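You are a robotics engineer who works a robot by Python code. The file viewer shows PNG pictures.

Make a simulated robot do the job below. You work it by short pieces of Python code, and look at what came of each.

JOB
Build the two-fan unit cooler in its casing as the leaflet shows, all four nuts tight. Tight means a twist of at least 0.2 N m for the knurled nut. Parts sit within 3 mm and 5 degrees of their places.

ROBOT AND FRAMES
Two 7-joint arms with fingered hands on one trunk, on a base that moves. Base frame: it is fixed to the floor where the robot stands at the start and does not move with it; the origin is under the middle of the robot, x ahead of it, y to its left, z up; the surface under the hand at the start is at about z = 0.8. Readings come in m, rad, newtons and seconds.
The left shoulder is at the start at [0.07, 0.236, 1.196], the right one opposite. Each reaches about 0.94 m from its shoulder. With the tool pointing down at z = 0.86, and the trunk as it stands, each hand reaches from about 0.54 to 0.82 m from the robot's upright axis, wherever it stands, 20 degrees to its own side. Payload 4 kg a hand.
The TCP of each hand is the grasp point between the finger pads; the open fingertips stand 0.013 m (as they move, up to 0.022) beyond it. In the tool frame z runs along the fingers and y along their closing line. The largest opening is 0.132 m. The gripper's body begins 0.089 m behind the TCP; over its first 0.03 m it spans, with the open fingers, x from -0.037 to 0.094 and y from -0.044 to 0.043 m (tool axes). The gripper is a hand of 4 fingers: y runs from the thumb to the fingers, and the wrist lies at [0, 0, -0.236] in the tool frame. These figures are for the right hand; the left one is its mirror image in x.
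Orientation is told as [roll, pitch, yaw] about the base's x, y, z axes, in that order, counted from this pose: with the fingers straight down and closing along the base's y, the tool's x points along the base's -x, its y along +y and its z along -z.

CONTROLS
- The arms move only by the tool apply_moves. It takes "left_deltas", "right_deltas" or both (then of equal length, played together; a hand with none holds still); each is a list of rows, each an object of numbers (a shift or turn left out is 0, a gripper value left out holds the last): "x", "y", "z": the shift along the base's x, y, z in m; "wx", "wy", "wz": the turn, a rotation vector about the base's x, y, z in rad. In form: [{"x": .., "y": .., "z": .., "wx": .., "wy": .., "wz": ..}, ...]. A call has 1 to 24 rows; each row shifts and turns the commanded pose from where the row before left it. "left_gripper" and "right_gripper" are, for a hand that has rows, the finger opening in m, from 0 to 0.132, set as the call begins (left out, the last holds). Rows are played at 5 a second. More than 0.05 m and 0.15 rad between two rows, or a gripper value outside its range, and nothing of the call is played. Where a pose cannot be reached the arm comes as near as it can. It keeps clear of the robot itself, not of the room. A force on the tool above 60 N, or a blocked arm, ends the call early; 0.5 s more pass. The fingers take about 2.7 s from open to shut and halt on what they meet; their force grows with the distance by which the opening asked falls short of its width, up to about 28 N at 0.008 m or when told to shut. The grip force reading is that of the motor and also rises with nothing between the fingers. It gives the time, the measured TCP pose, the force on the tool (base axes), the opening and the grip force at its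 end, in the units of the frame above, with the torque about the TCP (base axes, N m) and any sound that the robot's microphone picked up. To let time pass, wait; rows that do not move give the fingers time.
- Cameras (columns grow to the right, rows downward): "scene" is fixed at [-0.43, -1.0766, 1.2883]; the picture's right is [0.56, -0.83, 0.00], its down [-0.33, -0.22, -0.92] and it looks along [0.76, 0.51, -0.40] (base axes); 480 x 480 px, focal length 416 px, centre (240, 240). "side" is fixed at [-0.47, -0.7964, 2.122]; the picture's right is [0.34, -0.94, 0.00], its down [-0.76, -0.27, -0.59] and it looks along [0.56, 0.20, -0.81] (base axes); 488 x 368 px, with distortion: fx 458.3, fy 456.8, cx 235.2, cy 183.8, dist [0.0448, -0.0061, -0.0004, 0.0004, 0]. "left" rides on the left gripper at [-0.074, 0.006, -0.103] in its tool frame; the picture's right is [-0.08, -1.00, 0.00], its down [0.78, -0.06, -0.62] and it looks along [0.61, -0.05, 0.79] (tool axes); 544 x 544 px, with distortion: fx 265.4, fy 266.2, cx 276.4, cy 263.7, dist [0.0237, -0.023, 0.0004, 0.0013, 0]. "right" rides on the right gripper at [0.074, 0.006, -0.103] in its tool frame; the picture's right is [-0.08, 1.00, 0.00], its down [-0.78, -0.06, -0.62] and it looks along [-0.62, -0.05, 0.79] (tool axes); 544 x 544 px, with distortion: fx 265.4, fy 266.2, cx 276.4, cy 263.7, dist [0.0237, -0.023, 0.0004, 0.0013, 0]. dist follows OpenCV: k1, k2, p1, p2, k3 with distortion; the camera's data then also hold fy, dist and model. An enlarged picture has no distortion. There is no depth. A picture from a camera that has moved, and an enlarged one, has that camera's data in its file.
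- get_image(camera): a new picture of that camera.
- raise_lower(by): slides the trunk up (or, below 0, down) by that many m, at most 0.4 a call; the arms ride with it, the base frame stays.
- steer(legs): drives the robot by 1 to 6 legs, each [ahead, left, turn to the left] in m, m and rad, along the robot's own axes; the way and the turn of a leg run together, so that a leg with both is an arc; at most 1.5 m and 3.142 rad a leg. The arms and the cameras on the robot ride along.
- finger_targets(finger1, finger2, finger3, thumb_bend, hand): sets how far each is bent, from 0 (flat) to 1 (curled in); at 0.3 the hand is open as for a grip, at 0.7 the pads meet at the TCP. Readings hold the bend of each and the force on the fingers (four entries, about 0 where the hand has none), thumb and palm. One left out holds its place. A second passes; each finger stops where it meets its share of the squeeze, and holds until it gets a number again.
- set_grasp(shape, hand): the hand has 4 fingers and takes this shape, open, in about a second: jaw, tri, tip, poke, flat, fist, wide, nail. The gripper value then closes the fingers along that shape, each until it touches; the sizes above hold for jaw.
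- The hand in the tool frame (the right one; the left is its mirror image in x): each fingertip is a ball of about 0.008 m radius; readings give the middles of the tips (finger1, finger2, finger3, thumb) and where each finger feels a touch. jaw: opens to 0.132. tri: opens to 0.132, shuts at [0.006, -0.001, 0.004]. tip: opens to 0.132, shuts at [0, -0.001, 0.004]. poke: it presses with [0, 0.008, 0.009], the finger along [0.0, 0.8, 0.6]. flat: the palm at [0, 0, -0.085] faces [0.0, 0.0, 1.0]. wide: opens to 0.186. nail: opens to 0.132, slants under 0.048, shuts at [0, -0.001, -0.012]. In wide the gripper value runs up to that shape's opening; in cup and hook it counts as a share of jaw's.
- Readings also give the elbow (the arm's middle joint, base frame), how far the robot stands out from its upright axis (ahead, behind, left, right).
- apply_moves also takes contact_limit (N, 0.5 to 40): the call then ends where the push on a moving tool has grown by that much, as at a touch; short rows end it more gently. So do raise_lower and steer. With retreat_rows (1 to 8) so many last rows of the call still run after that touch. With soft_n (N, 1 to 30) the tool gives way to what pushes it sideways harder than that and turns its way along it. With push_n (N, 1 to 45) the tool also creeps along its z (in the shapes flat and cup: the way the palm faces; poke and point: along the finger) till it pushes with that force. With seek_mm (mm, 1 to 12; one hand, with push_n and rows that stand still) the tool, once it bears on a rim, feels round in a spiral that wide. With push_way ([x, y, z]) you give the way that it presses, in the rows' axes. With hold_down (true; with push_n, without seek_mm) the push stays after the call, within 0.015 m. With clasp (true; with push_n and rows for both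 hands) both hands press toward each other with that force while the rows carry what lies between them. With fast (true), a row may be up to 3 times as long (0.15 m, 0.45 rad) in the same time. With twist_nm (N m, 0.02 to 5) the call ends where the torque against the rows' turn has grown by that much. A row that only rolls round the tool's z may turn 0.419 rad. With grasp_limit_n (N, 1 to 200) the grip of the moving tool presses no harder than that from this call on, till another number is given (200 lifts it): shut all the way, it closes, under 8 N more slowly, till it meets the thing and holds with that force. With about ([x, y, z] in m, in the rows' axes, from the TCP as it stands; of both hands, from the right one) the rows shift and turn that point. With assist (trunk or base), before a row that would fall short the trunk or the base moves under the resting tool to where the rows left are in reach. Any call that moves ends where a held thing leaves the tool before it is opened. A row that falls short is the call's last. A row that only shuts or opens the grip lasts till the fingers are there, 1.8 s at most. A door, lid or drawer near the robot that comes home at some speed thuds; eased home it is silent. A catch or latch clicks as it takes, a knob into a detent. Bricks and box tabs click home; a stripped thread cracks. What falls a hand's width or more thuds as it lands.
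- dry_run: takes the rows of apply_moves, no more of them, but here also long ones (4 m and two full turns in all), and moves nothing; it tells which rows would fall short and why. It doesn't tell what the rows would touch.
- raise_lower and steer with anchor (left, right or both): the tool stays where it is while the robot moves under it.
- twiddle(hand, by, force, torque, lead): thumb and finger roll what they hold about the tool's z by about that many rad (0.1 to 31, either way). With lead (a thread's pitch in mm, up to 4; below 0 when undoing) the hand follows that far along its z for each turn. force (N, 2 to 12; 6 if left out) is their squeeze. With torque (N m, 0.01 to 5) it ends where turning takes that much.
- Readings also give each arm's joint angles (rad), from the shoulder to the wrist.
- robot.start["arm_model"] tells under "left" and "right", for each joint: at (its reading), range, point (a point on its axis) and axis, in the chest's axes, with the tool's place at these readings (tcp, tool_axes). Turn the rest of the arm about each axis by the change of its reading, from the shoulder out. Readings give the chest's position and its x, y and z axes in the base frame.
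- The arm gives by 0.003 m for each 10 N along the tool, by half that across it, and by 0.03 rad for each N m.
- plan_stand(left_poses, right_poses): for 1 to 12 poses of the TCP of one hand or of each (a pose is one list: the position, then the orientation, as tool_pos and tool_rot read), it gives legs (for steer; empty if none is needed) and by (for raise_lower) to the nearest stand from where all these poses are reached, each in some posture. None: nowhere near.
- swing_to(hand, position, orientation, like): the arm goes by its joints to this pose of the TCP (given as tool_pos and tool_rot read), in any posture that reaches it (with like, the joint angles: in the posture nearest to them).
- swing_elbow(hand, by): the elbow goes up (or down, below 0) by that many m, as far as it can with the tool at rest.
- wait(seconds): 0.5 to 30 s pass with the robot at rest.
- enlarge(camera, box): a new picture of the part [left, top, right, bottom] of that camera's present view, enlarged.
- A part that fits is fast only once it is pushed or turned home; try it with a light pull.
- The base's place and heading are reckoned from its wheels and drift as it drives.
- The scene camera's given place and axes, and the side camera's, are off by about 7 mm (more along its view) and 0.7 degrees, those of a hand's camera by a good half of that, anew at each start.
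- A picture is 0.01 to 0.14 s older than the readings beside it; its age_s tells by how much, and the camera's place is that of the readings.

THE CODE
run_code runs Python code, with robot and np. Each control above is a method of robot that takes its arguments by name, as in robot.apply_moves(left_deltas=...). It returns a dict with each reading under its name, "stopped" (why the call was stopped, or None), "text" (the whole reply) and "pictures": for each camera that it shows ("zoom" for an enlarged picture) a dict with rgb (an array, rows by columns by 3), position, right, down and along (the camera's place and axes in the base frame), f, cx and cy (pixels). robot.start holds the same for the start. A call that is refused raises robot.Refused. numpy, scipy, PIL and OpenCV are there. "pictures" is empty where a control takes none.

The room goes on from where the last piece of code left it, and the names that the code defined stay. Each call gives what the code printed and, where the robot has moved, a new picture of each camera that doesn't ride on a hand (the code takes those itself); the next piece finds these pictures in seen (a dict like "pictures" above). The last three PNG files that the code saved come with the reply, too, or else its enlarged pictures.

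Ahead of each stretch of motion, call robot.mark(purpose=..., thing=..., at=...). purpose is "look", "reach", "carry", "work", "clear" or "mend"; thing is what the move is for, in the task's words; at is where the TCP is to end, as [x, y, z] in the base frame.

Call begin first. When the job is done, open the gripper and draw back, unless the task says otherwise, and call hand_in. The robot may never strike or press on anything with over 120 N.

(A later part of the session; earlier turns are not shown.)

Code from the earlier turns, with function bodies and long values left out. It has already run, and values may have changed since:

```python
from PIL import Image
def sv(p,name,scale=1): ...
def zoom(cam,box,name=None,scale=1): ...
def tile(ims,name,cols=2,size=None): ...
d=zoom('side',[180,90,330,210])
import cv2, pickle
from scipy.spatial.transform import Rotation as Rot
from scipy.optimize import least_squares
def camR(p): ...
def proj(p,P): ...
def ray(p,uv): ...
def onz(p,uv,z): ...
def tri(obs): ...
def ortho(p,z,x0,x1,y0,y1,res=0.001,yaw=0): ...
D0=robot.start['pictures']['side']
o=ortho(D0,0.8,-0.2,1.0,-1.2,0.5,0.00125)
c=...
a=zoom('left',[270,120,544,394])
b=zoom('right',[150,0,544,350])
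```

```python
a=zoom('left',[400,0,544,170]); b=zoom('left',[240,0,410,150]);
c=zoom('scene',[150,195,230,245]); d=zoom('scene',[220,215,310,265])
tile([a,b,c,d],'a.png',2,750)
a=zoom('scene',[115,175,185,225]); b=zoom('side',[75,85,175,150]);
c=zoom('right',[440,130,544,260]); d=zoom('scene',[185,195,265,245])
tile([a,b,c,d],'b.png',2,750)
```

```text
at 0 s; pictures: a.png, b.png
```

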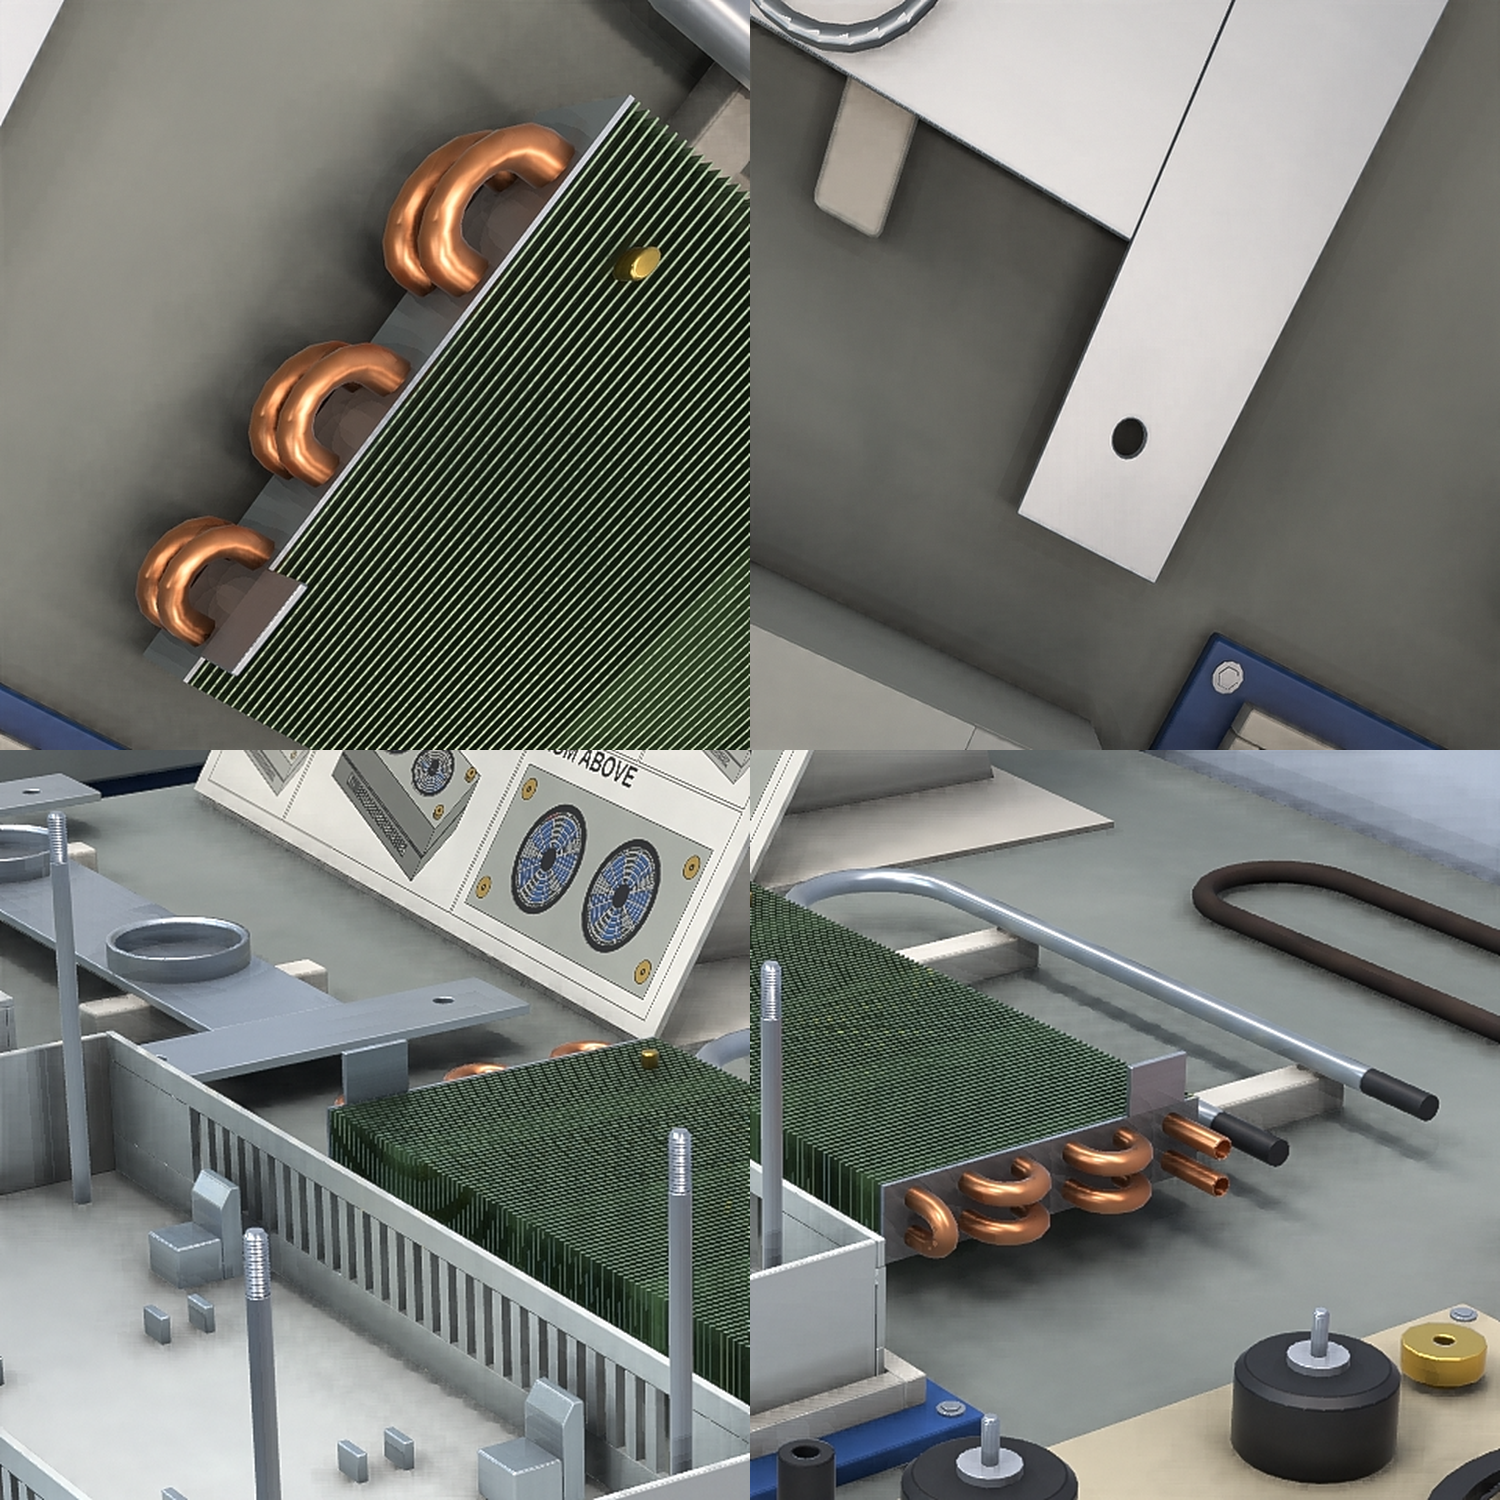

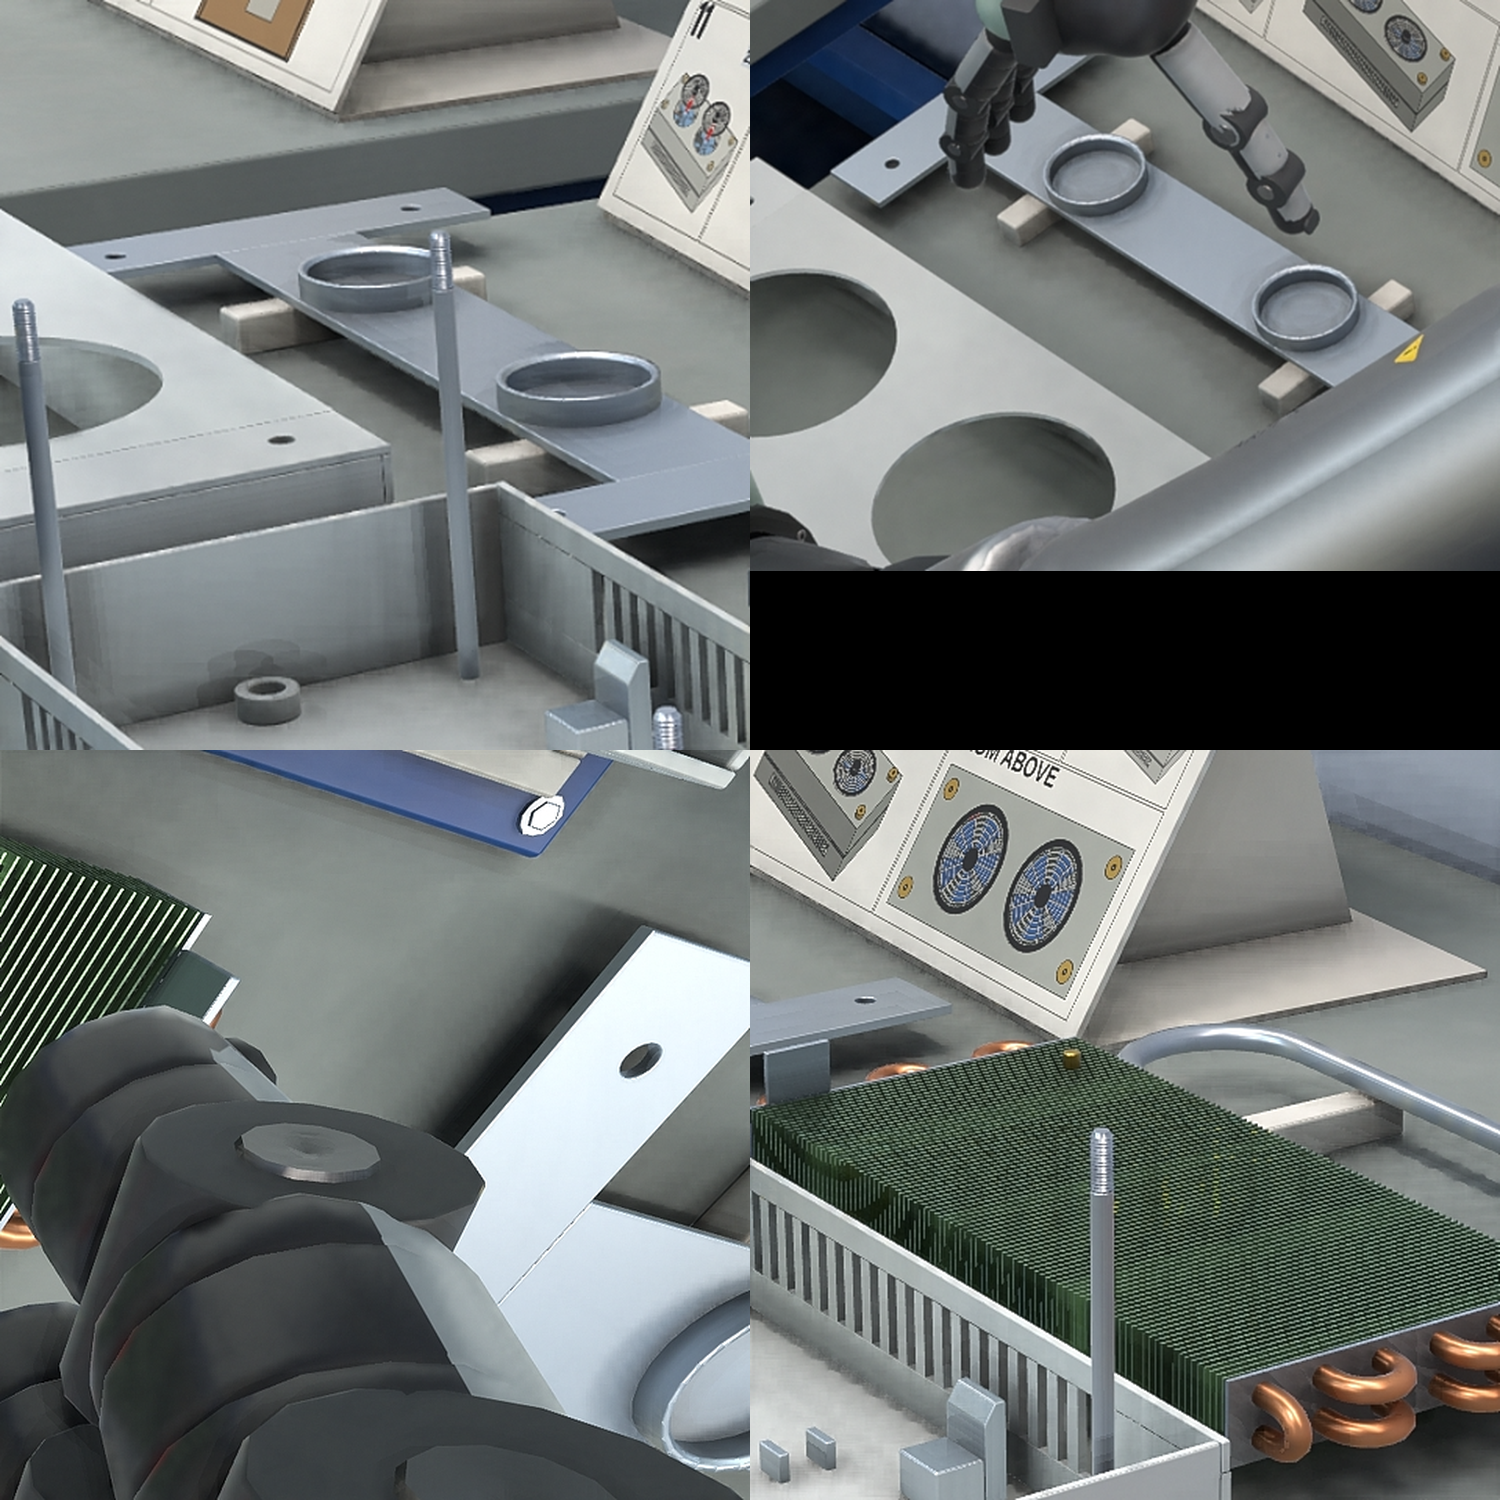

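```python
import time
CORR={c:np.zeros(6) for c in ['scene','side','left','right']}
def fix(p,c=None):
    c=CORR[p['cam']] if c is None else c
    q=dict(p); R0=p['R0']; R=Rot.from_rotvec(c[:3]).as_matrix()@R0
    q['position']=p['p0']+R0.T@c[3:]; q['right'],q['down'],q['along']=R
    return q
def wrap(p,cam):
    p=dict(p); p['cam']=cam; p['R0']=camR(p); p['p0']=np.array(p['position'],float); return fix(p)
def grab(cam):
    return wrap(robot.get_image(camera=cam)['pictures'][cam],cam)
def zoom(cam,box,name=None,scale=1):
    r=robot.enlarge(camera=cam,box=[int(round(b)) for b in box])
    p=wrap(r['pictures']['zoom'],cam)
    if name: sv(p,name,scale)
    return p
FULL={c:grab(c) for c in CORR}
def look(cam,P,half=0.04,full=None):
    f=full or FULL[cam]; f=fix(f)
    uv=proj(f,P)[0]; H,W=f['rgb'].shape[:2]
    d=(np.array(P)-f['position'])@f['along']
    h=max(half*f['f']/d,8); hw=h*W/max(W,H) if False else h
    b=[uv[0]-h,uv[1]-h*H/W,uv[0]+h,uv[1]+h*H/W]
    sx=max(0,-b[0])-max(0,b[2]-W); sy=max(0,-b[1])-max(0,b[3]-H)
    b=[b[0]+sx,b[1]+sy,b[2]+sx,b[3]+sy]
    b=[max(0,b[0]),max(0,b[1]),min(W,b[2]),min(H,b[3])]
    return zoom(cam,b)
def grid(p,step=50,scale=1.0):
    im=np.ascontiguousarray(np.asarray(p['rgb']).astype(np.uint8))
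    if scale!=1: im=cv2.resize(im,None,fx=scale,fy=scale,interpolation=cv2.INTER_CUBIC)
    return im
t=time.time()
Z={}
Z['s1']=zoom('scene',[100,185,200,285]); Z['s2']=zoom('scene',[160,210,260,310])
Z['d1']=zoom('side',[160,175,270,258]); 
print(time.time()-t)
sv(Z['s1'],'a.png',2); sv(Z['s2'],'b.png',2); sv(Z['d1'],'c.png',2)
for k in Z: print(k,Z[k]['rgb'].shape,Z[k]['f'],Z[k]['cx'],Z[k]['cy'])
```

```text
1.21671462059021
s1 (480, 480, 3) 1997.2 672.0 264.0
s2 (480, 480, 3) 1997.2 384.0 144.0
d1 (372, 488, 3) 2034.9 333.5 40.7
at 0 s; pictures: a.png, b.png, c.png
```

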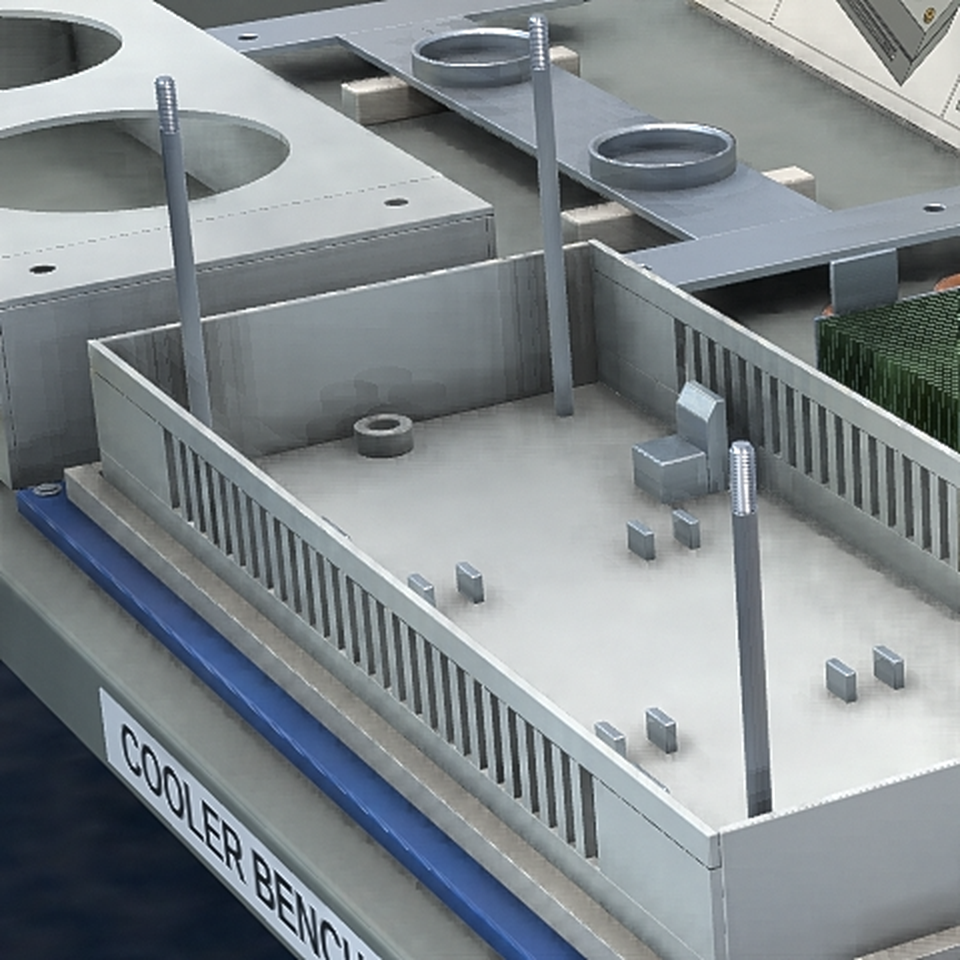

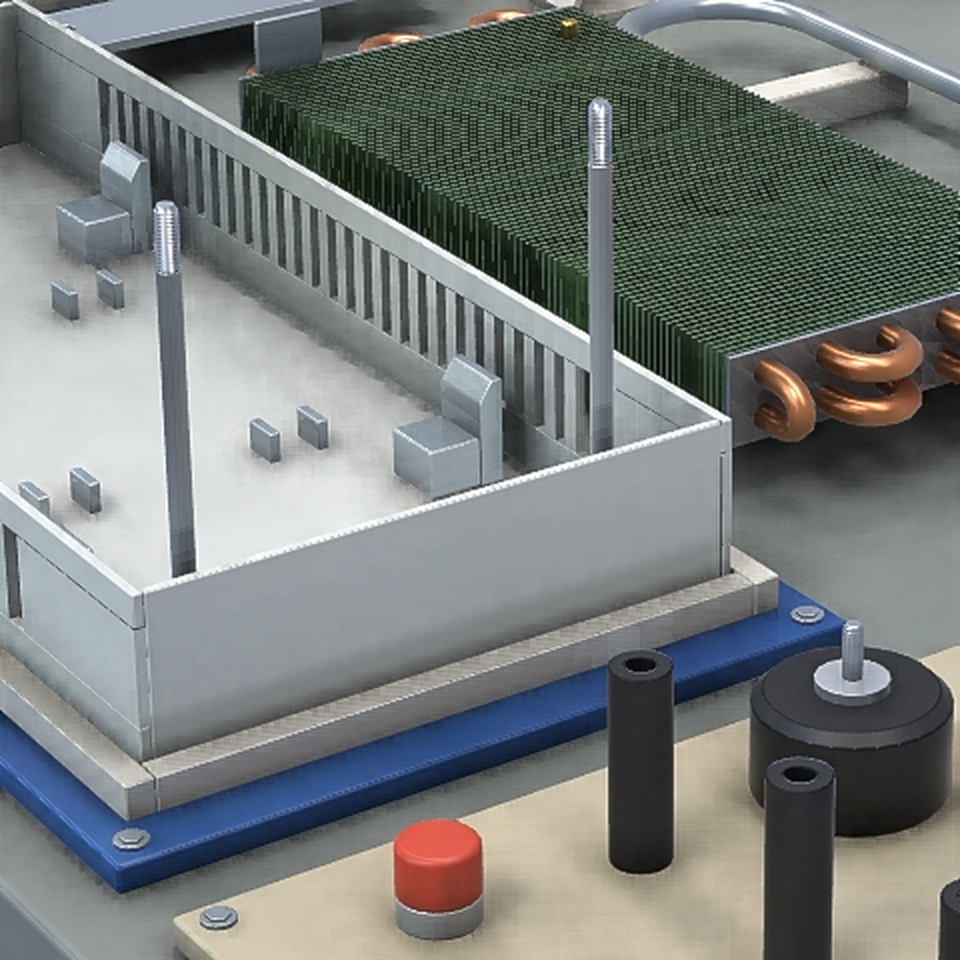

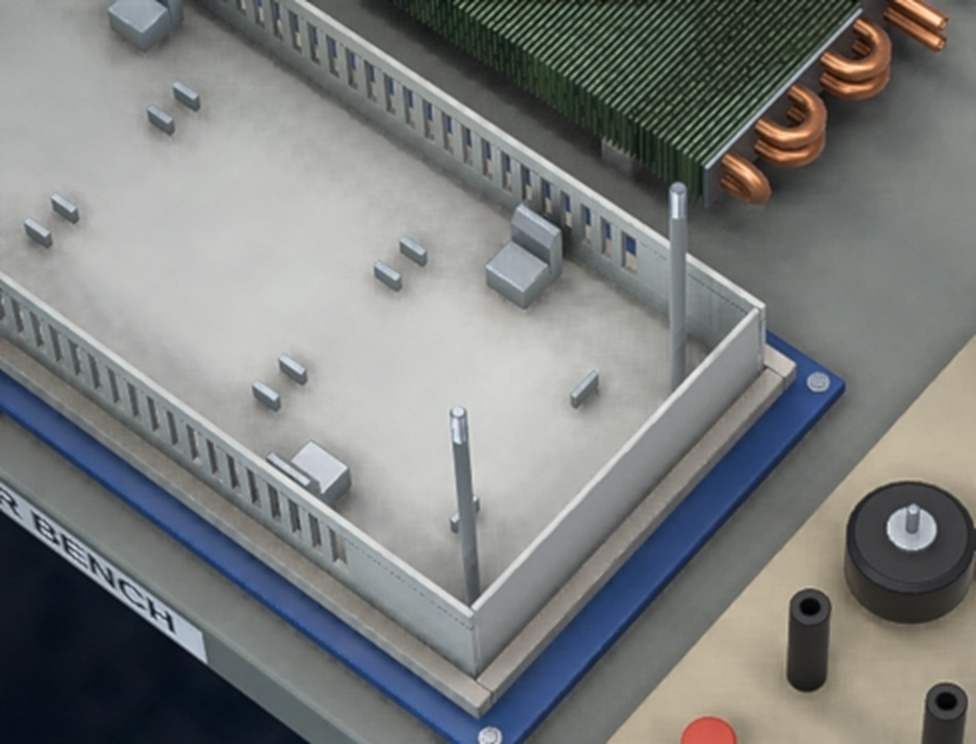

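```python
Z['l1']=zoom('left',[270,120,544,394]); Z['r1']=zoom('right',[150,0,544,394]); Z['r2']=zoom('right',[0,0,200,200])
Z['l2']=zoom('left',[240,0,544,304])
Z['s3']=zoom('scene',[250,250,350,350]); Z['d2']=zoom('side',[250,180,360,263])
sv(Z['r2'],'a.png',2); sv(Z['s3'],'b.png',2); sv(Z['d2'],'c.png',2)
```

```text
at 0 s; pictures: a.png, b.png, c.png
```

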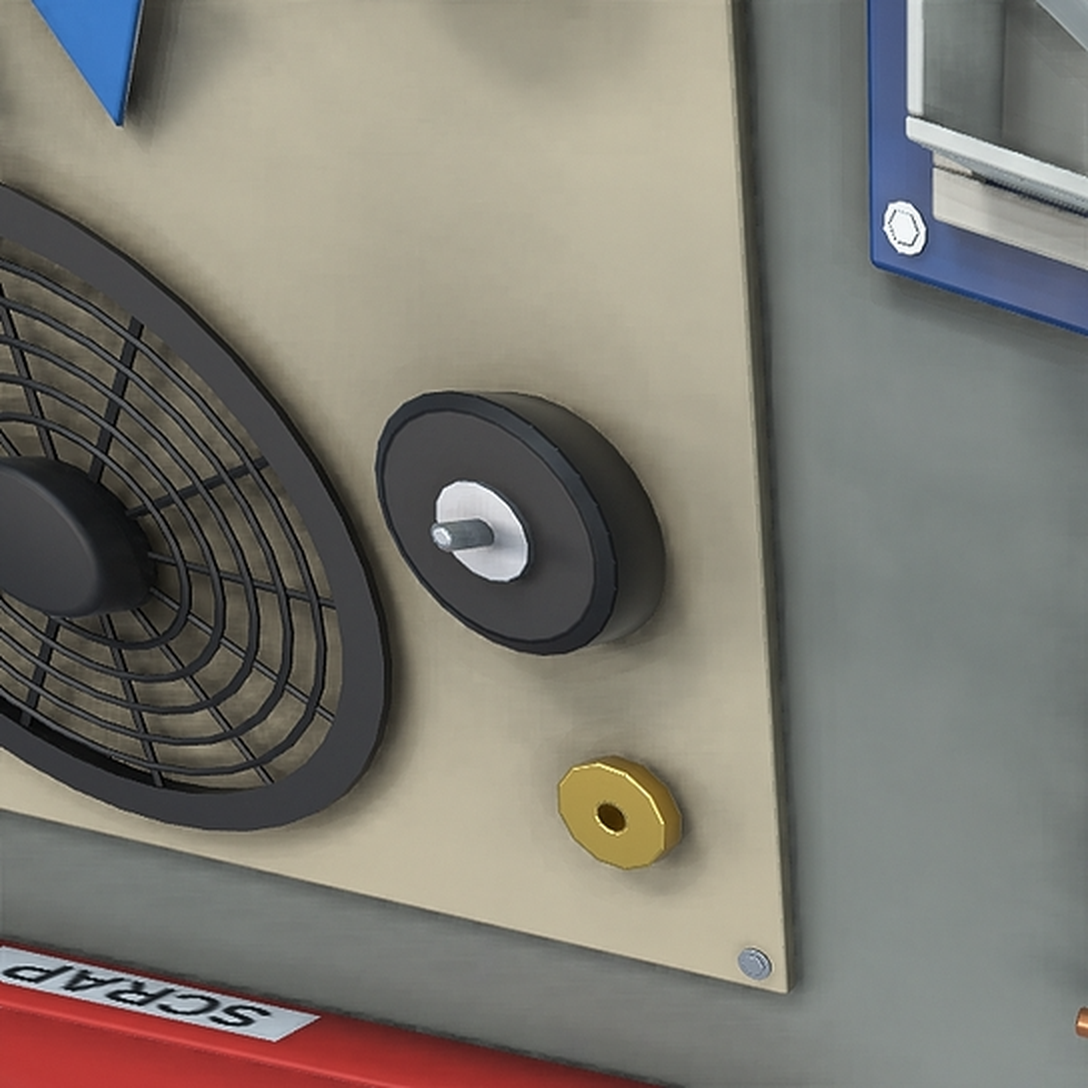

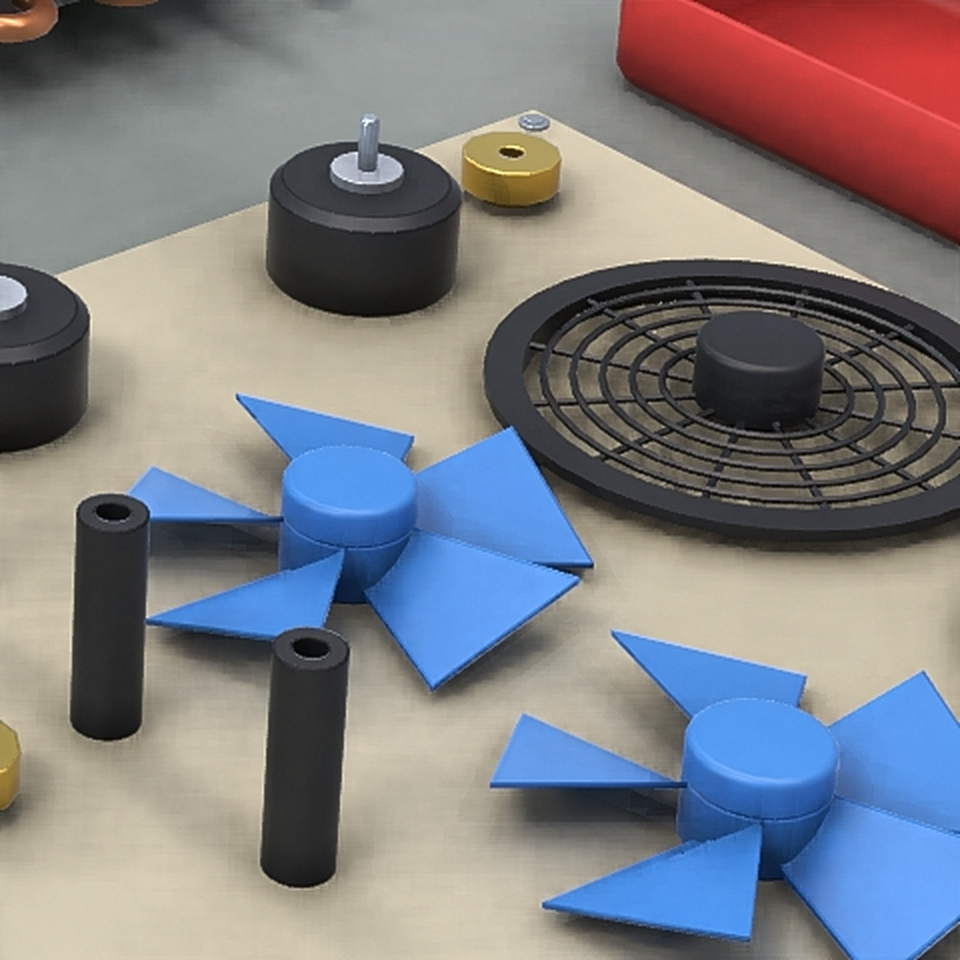

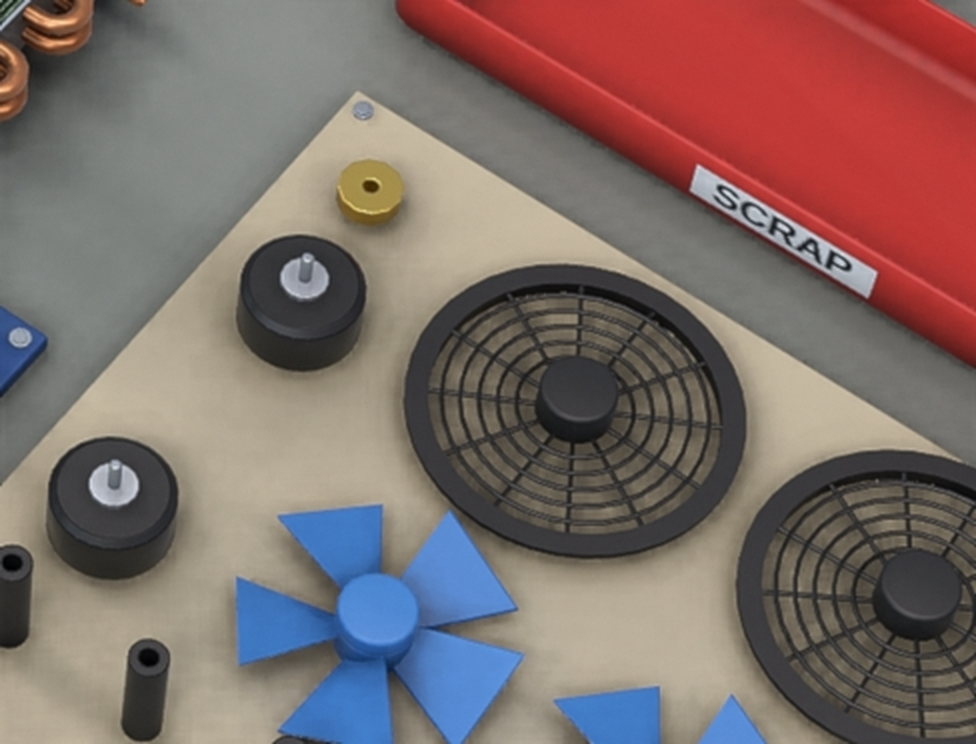

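```python
Z['r1']=zoom('right',[150,0,544,350])
OB=[]
def ob(pic,scale,**pts):
    for n,uv in pts.items(): OB.append((n,pic,np.array(uv,float)/scale))
ob(Z['l1'],2,jFL=(310,98),jNL=(52,556),sFL=(483,467),sNL=(227,776),sNR=(1035,1025),lidFR=(101,252),nut1=(1049,873))
ob(Z['r1'],2,jFR=(35,162),jFL=(982,476),brNR=(1027,589),stub=(651,723))
ob(Z['r2'],2,jFR=(903,228),m2=(441,536),nut4=(610,818),bFL=(754,963))
ob(Z['s1'],2,sNL=(164,79),sFL=(538,18),sNR=(741,445),jNL=(48,489),lidFR=(397,202))
ob(Z['s2'],2,sNR=(165,204),sFR=(599,101),jNR=(131,838),jFR=(807,613),m1=(852,624),stub=(569,24),sp1=(640,664))
ob(Z['s3'],2,bFL=(534,121),nut4=(511,152),m2=(370,117),sp2=(113,511))
ob(Z['d1'],2,jFR=(818,381),jNR=(489,736),sNR=(458,412),sFR=(678,188),m1=(913,508),sp1=(809,606))
ob(Z['d2'],2,bFL=(363,110),nut4=(371,186),m2=(307,256),m1=(115,463),jFR=(20,337))
PT={}
def tris(name,OBS=None):
    o=[(fix(p),uv) for n,p,uv in (OBS or OB) if n==name]
    return tri(o)
names=sorted({n for n,p,uv in OB if len({pp['cam'] for nn,pp,_ in OB if nn==n})>1})
for n in names:
    X,r=tris(n); PT[n]=X; print(n,X,np.round(np.array(r)*1000,1))
```

```text
bFL [ 0.4788 -0.6713  0.8011] [7.5 2.8 9.4]
jFL [ 0.4762 -0.1594  0.8113] [0.4 0.4]
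jFR [ 0.3288 -0.5751  0.8023] [3.7 4.2 4.2 6.  6.1]
jNL [ 0.2945 -0.0998  0.8081] [4.3 4.3]
jNR [ 0.1431 -0.511   0.8075] [4.3 4.3]
lidFR [ 0.4454 -0.1002  0.859 ] [5.9 5.9]
m1 [ 0.2609 -0.6298  0.8458] [5.9 3.  2.9]
m2 [ 0.3726 -0.6742  0.8468] [5.7 2.8 8. ]
nut4 [ 0.4348 -0.6853  0.8144] [7.3 2.5 8.8]
sFL [ 0.4293 -0.1909  0.9401] [5.1 5.1]
sFR [ 0.3051 -0.5264  0.9403] [6. 6.]
sNL [ 0.3181 -0.1485  0.9434] [4.8 4.8]
sNR [ 0.1929 -0.489   0.9432] [1.4 3.2 3.3 7.9]
sp1 [ 0.2071 -0.6094  0.8539] [4.4 4.4]
stub [ 0.5933 -0.3038  0.8328] [4. 4.]
at 0 s; pictures: 045_zoom.png
```

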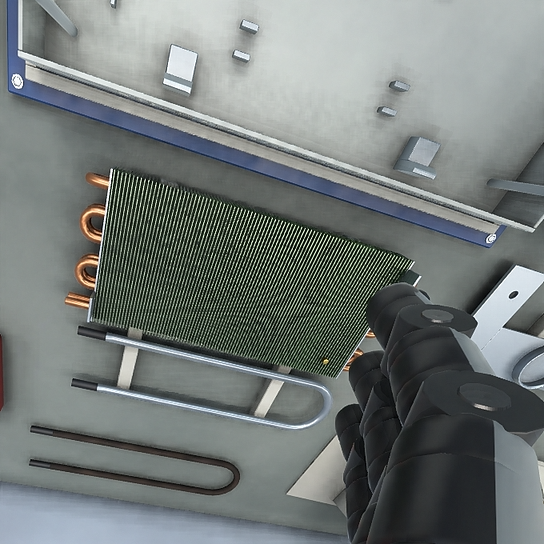

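```python
def blank(): Image.new('RGB',(8,8)).save('z.png')
CAMS=['scene','side','left','right']
LEVEL=[['jFL','jFR','jNL','jNR'],['sFL','sFR','sNL','sNR'],['m1','m2'],['sp1','sp2'],['nut1','nut4']]
def BA(OBS,extra=None,verbose=True,level=None):
    level=LEVEL if level is None else level
    names=sorted({n for n,p,uv in OBS if len({(pp['cam'],tuple(np.round(pp['p0'],3))) for nn,pp,_ in OBS if nn==n})>1})
    idx={n:i for i,n in enumerate(names)}
    X0=np.array([tris(n,OBS)[0] for n in names])
    use=[(n,p,uv) for n,p,uv in OBS if n in idx]
    rays=[]
    for n,p,uv in use:
        q=fix(p,np.zeros(6)); v=p['R0']@ray(q,uv)[0]; rays.append(v[:2]/v[2])
    def f(x,det=False):
        C={c:x[6*i:6*i+6] for i,c in enumerate(CAMS)}; X=x[24:].reshape(-1,3); r=[]
        Rc={c:Rot.from_rotvec(C[c][:3]).as_matrix() for c in CAMS}
        for (n,p,uv),xy in zip(use,rays):
            c=p['cam']; q=Rc[c]@(p['R0']@(X[idx[n]]-p['p0'])-C[c][3:])
            e=(q[:2]/q[2]-xy)*q[2]
            r+=list(e/p.get('sig',0.0004))
        if det: return np.array(r).reshape(-1,2)
        for c in CAMS:
            sa,st=(0.007,0.005) if c in('scene','side') else (0.004,0.0025)
            r+=list(C[c][:3]/sa)+list(C[c][3:]/st)
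        for g in level:
            g=[n for n in g if n in idx]
            if len(g)>1:
                z=np.array([X[idx[n],2] for n in g]); r+=list((z-z.mean())/0.0002)
        if extra: r+=list(extra(C,{n:X[i] for n,i in idx.items()}))
        return np.array(r)
    x0=np.r_[np.concatenate([CORR[c] for c in CAMS]),X0.ravel()]
    s=least_squares(f,x0,x_scale=0.001,loss='soft_l1',f_scale=2)
    for i,c in enumerate(CAMS): CORR[c]=s.x[6*i:6*i+6].copy()
    X=s.x[24:].reshape(-1,3)
    for n,i in idx.items(): PT[n]=X[i]
    e=f(s.x,True)
    if verbose:
        cov=np.linalg.pinv(s.jac.T@s.jac); sd=np.sqrt(np.diag(cov))
        for i,c in enumerate(CAMS): print(c,'deg',np.round(np.degrees(CORR[c][:3]),2),'mm',np.round(CORR[c][3:]*1000,1),'sd',np.round(np.degrees(sd[6*i:6*i+3]),2),np.round(sd[6*i+3:6*i+6]*1000,1))
        print('rms',np.sqrt((e**2).mean()),'worst',[(use[k][0],use[k][1]['cam'],np.round(e[k],1)) for k in np.argsort(-np.abs(e).max(1))[:4]])
    return names
ns=BA(OB)
for n in ns: print(n,PT[n])
for a,b in [('sFL','sFR'),('sNL','sNR'),('sNL','sFL'),('sNR','sFR'),('jFL','jFR'),('jNL','jNR'),('jNL','jFL'),('jNR','jFR')]:
    d=PT[b]-PT[a]; print(a,b,np.linalg.norm(d).round(4),np.degrees(np.arctan2(d[1],d[0])).round(2))
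blank()
```

```text
scene deg [-0.55  0.54  0.85] mm [ 2.7 -1.   3.9] sd [0.13 0.13 0.11] [3.1 2.7 3.8]
side deg [-0.47 -0.06 -0.2 ] mm [ 0.9 -1.2 -6.4] sd [0.17 0.15 0.18] [3.8 4.3 4.8]
left deg [ 0.02  0.21 -0.18] mm [ 1.7  2.5 -0.8] sd [0.18 0.14 0.14] [2.2 2.3 2. ]
right deg [-0.11 -0.1  -0.14] mm [ 2.4 -1.8  3.1] sd [0.21 0.15 0.15] [2.1 1.9 2.3]
rms 0.3773651054206351 worst [('sFR', 'scene', array([-0.1,  1. ])), ('m2', 'side', array([0.2, 1. ])), ('m2', 'right', array([-0. ,  0.8])), ('m1', 'scene', array([ 0.4, -0.8]))]
bFL [ 0.4793 -0.6646  0.8137]
jFL [ 0.4746 -0.1605  0.814 ]
jFR [ 0.3327 -0.5701  0.814 ]
jNL [ 0.2918 -0.097   0.8141]
jNR [ 0.1498 -0.5063  0.814 ]
lidFR [ 0.4421 -0.0967  0.868 ]
m1 [ 0.2668 -0.6268  0.8565]
m2 [ 0.3758 -0.6675  0.8566]
nut4 [ 0.4366 -0.6785  0.8257]
sFL [ 0.4278 -0.1846  0.9492]
sFR [ 0.31   -0.5214  0.9494]
sNL [ 0.3146 -0.1452  0.9492]
sNR [ 0.197  -0.4821  0.9494]
sp1 [ 0.2129 -0.6052  0.8623]
stub [ 0.5761 -0.3083  0.8522]
sFL sFR 0.3568 -109.28
sNL sNR 0.3569 -109.24
sNL sFL 0.1198 -19.2
sNR sFR 0.1196 -19.16
jFL jFR 0.4335 -109.12
jNL jNR 0.4333 -109.13
jNL jFL 0.1936 -19.17
jNR jFR 0.1936 -19.22
at 0 s; pictures: z.png
```

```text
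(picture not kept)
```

```python
YAW=np.radians(-19.22)
ORG=np.r_[np.mean([PT[n][:2] for n in ['sFL','sFR','sNL','sNR']],0),0]
def Rz(a): return Rot.from_rotvec([0,0,a]).as_matrix()
def toW(P): return (np.array(P,float)-ORG)@Rz(YAW)
def toB(P): return np.array(P,float)@Rz(YAW).T+ORG
def T(*obs,name=''):
    o=[(fix(Z[k] if isinstance(k,str) else k),np.array(uv,float)/s) for k,s,uv in obs]
    X,r=tri(o); print(name,toW(X),np.round(np.array(r)*1000,1)); return toW(X)
def Zp(k,s,uv,z,name=''):
    X=toW(onz(fix(Z[k] if isinstance(k,str) else k),np.array(uv,float)/s,z)); print(name,X); return X
T(('s1',2,(88,341)),('l1',2,(110,630)),name='rimNL')
T(('s1',2,(592,240)),('l1',2,(373,217)),('r1',2,(1069,462)),name='rimFL')
T(('s2',2,(143,594)),('d1',2,(474,617)),('l1',2,(878,889)),name='rimNR')
T(('s2',2,(727,419)),('d1',2,(765,307)),('r2',2,(907,136)),name='rimFR')
T(('s1',2,(565,413)),('r1',2,(978,367)),name='studFL foot')
# clips top centres
T(('s1',2,(686,515)),('l1',2,(599,433)),('r1',2,(777,226)),('d1',2,(187,92)),name='clip FL far')
T(('s1',2,(640,524)),('l1',2,(571,465)),('r1',2,(803,174)),('d1',2,(160,116)),name='clip FL near')
T(('s1',2,(469,567)),('l1',2,(476,571)),('d1',2,(64,204)),name='clip NL far')
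T(('s1',2,(420,579)),('l1',2,(453,598)),('d1',2,(37,229)),name='clip NL near')
T(('s2',2,(312,411)),('l1',2,(838,538)),('r1',2,(483,111)),('d1',2,(413,247)),name='clip FR far')
T(('s2',2,(264,423)),('l1',2,(807,565)),('r1',2,(500,51)),('d1',2,(387,271)),name='clip FR near')
T(('s2',2,(85,473)),('d1',2,(293,365)),name='clip NR far')
T(('s2',2,(34,486)),('d1',2,(266,391)),name='clip NR near')
T(('l1',2,(982,618)),('d1',2,(584,383)),name='stop far')
T(('s2',2,(393,428)),('d1',2,(486,268)),('r1',2,(396,104)),name='seatFR corner left-near')
T(('s2',2,(429,452)),('d1',2,(523,293)),('r1',2,(342,89)),name='seatFR corner right-near')
T(('s2',2,(495,376)),('d1',2,(560,229)),name='guideFR top right')
T(('s2',2,(459,355)),('d1',2,(521,204)),name='guideFR top left')
Zp('s1',2,(383,424),0.828,'drain')
for n in PT: print(n,toW(PT[n]))
def orthoW(p,z,x0,x1,y0,y1,res=0.0005,step=0.02,lines=True):
    p=fix(p)
    xs=x1-res*(np.arange(int((x1-x0)/res))+0.5); ys=y1-res*(np.arange(int((y1-y0)/res))+0.5)
    X,Y=np.meshgrid(xs,ys,indexing='ij')
    P=toB(np.c_[X.ravel(),Y.ravel(),np.full(X.size,z)])
    uv=proj(p,P).astype(np.float32)-0.5
    q=(P-p['position'])@camR(p).T
    uv[(q[:,2]<0.01)|(np.hypot(q[:,0],q[:,1])>1.6*q[:,2])]=-10
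    o=cv2.remap(np.asarray(p['rgb']).astype(np.uint8),uv[:,0].reshape(X.shape),uv[:,1].reshape(X.shape),cv2.INTER_CUBIC)
    if lines:
        ov=o.copy()
        for x in np.arange(np.ceil(x0/step)*step,x1,step):
            r=int((x1-x)/res); cv2.line(ov,(0,r),(o.shape[1],r),(255,255,0),1)
        for y in np.arange(np.ceil(y0/step)*step,y1,step):
            c=int((y1-y)/res); cv2.line(ov,(c,0),(c,o.shape[0]),(255,255,0),1)
        o=cv2.addWeighted(o,0.7,ov,0.3,0)
        for x in np.arange(np.ceil(x0/step)*step,x1,step): cv2.putText(o,'%d'%round(x*1000),(2,int((x1-x)/res)-2),0,0.4,(255,0,0),1)
        for y in np.arange(np.ceil(y0/step)*step,y1,step): cv2.putText(o,'%d'%round(y*1000),(int((y1-y)/res)+2,12),0,0.4,(255,0,0),1)
    return o
Z['r3']=zoom('right',[190,70,480,300])
sv(Z['r3'],'a.png',2)
Z['s4']=zoom('scene',[180,190,310,270]); sv(Z['s4'],'b.png',2.5)
Z['d3']=zoom('side',[180,100,325,210]); sv(Z['d3'],'c.png',2.5)
```

```text
rimNL [-0.0849  0.1993  0.8657] [0. 0.]
rimFL [0.0832 0.1999 0.8657] [0.3 0.1 0.3]
rimNR [-0.084  -0.2011  0.8658] [1.6 0.5 2.1]
rimFR [ 0.0842 -0.1998  0.8652] [0.6 0.6 0.5]
studFL foot [0.0602 0.1776 0.817 ] [0.7 0.7]
clip FL far [0.0424 0.0592 0.8252] [1.  0.5 1.  1.3]
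clip FL near [0.0273 0.0592 0.8256] [1.3 0.3 0.9 1.5]
clip NL far [-0.028   0.059   0.8256] [1.1 0.7 1.1]
clip NL near [-0.0433  0.0588  0.8257] [1.  0.6 1. ]
clip FR far [ 0.0423 -0.0607  0.8256] [0.9 0.3 0.5 1. ]
clip FR near [ 0.0274 -0.0605  0.8257] [1.  0.4 0.4 0.9]
clip NR far [-0.0287 -0.0627  0.8277] [0.2 0.2]
clip NR near [-0.0437 -0.0627  0.8279] [0.3 0.3]
stop far [ 0.0358 -0.1522  0.8241] [0.1 0.1]
seatFR corner left-near [ 0.0496 -0.0915  0.8307] [0.5 0.8 0.5]
seatFR corner right-near [ 0.0502 -0.11    0.8303] [0.7 0.8 0.7]
guideFR top right [ 0.0713 -0.1108  0.8484] [0.6 0.6]
guideFR top left [ 0.0717 -0.0912  0.8473] [0.3 0.3]
drain [-0.003  0.176  0.828]
bFL [ 0.2667 -0.2578  0.8137]
jFL [0.0963 0.2166 0.814 ]
jFR [ 0.0971 -0.2169  0.814 ]
jNL [-0.0973  0.2164  0.8141]
jNR [-0.0966 -0.2169  0.814 ]
lidFR [0.0446 0.2661 0.868 ]
m1 [ 0.0535 -0.2922  0.8565]
m2 [ 0.1699 -0.2947  0.8566]
nut4 [ 0.2309 -0.285   0.8257]
sFL [0.06   0.1785 0.9492]
sFR [ 0.0597 -0.1784  0.9494]
sNL [-0.0598  0.1784  0.9492]
sNR [-0.0599 -0.1785  0.9494]
sp1 [-0.0045 -0.2895  0.8623]
stub [0.2408 0.1104 0.8522]
at 0 s; pictures: a.png, b.png, c.png
```

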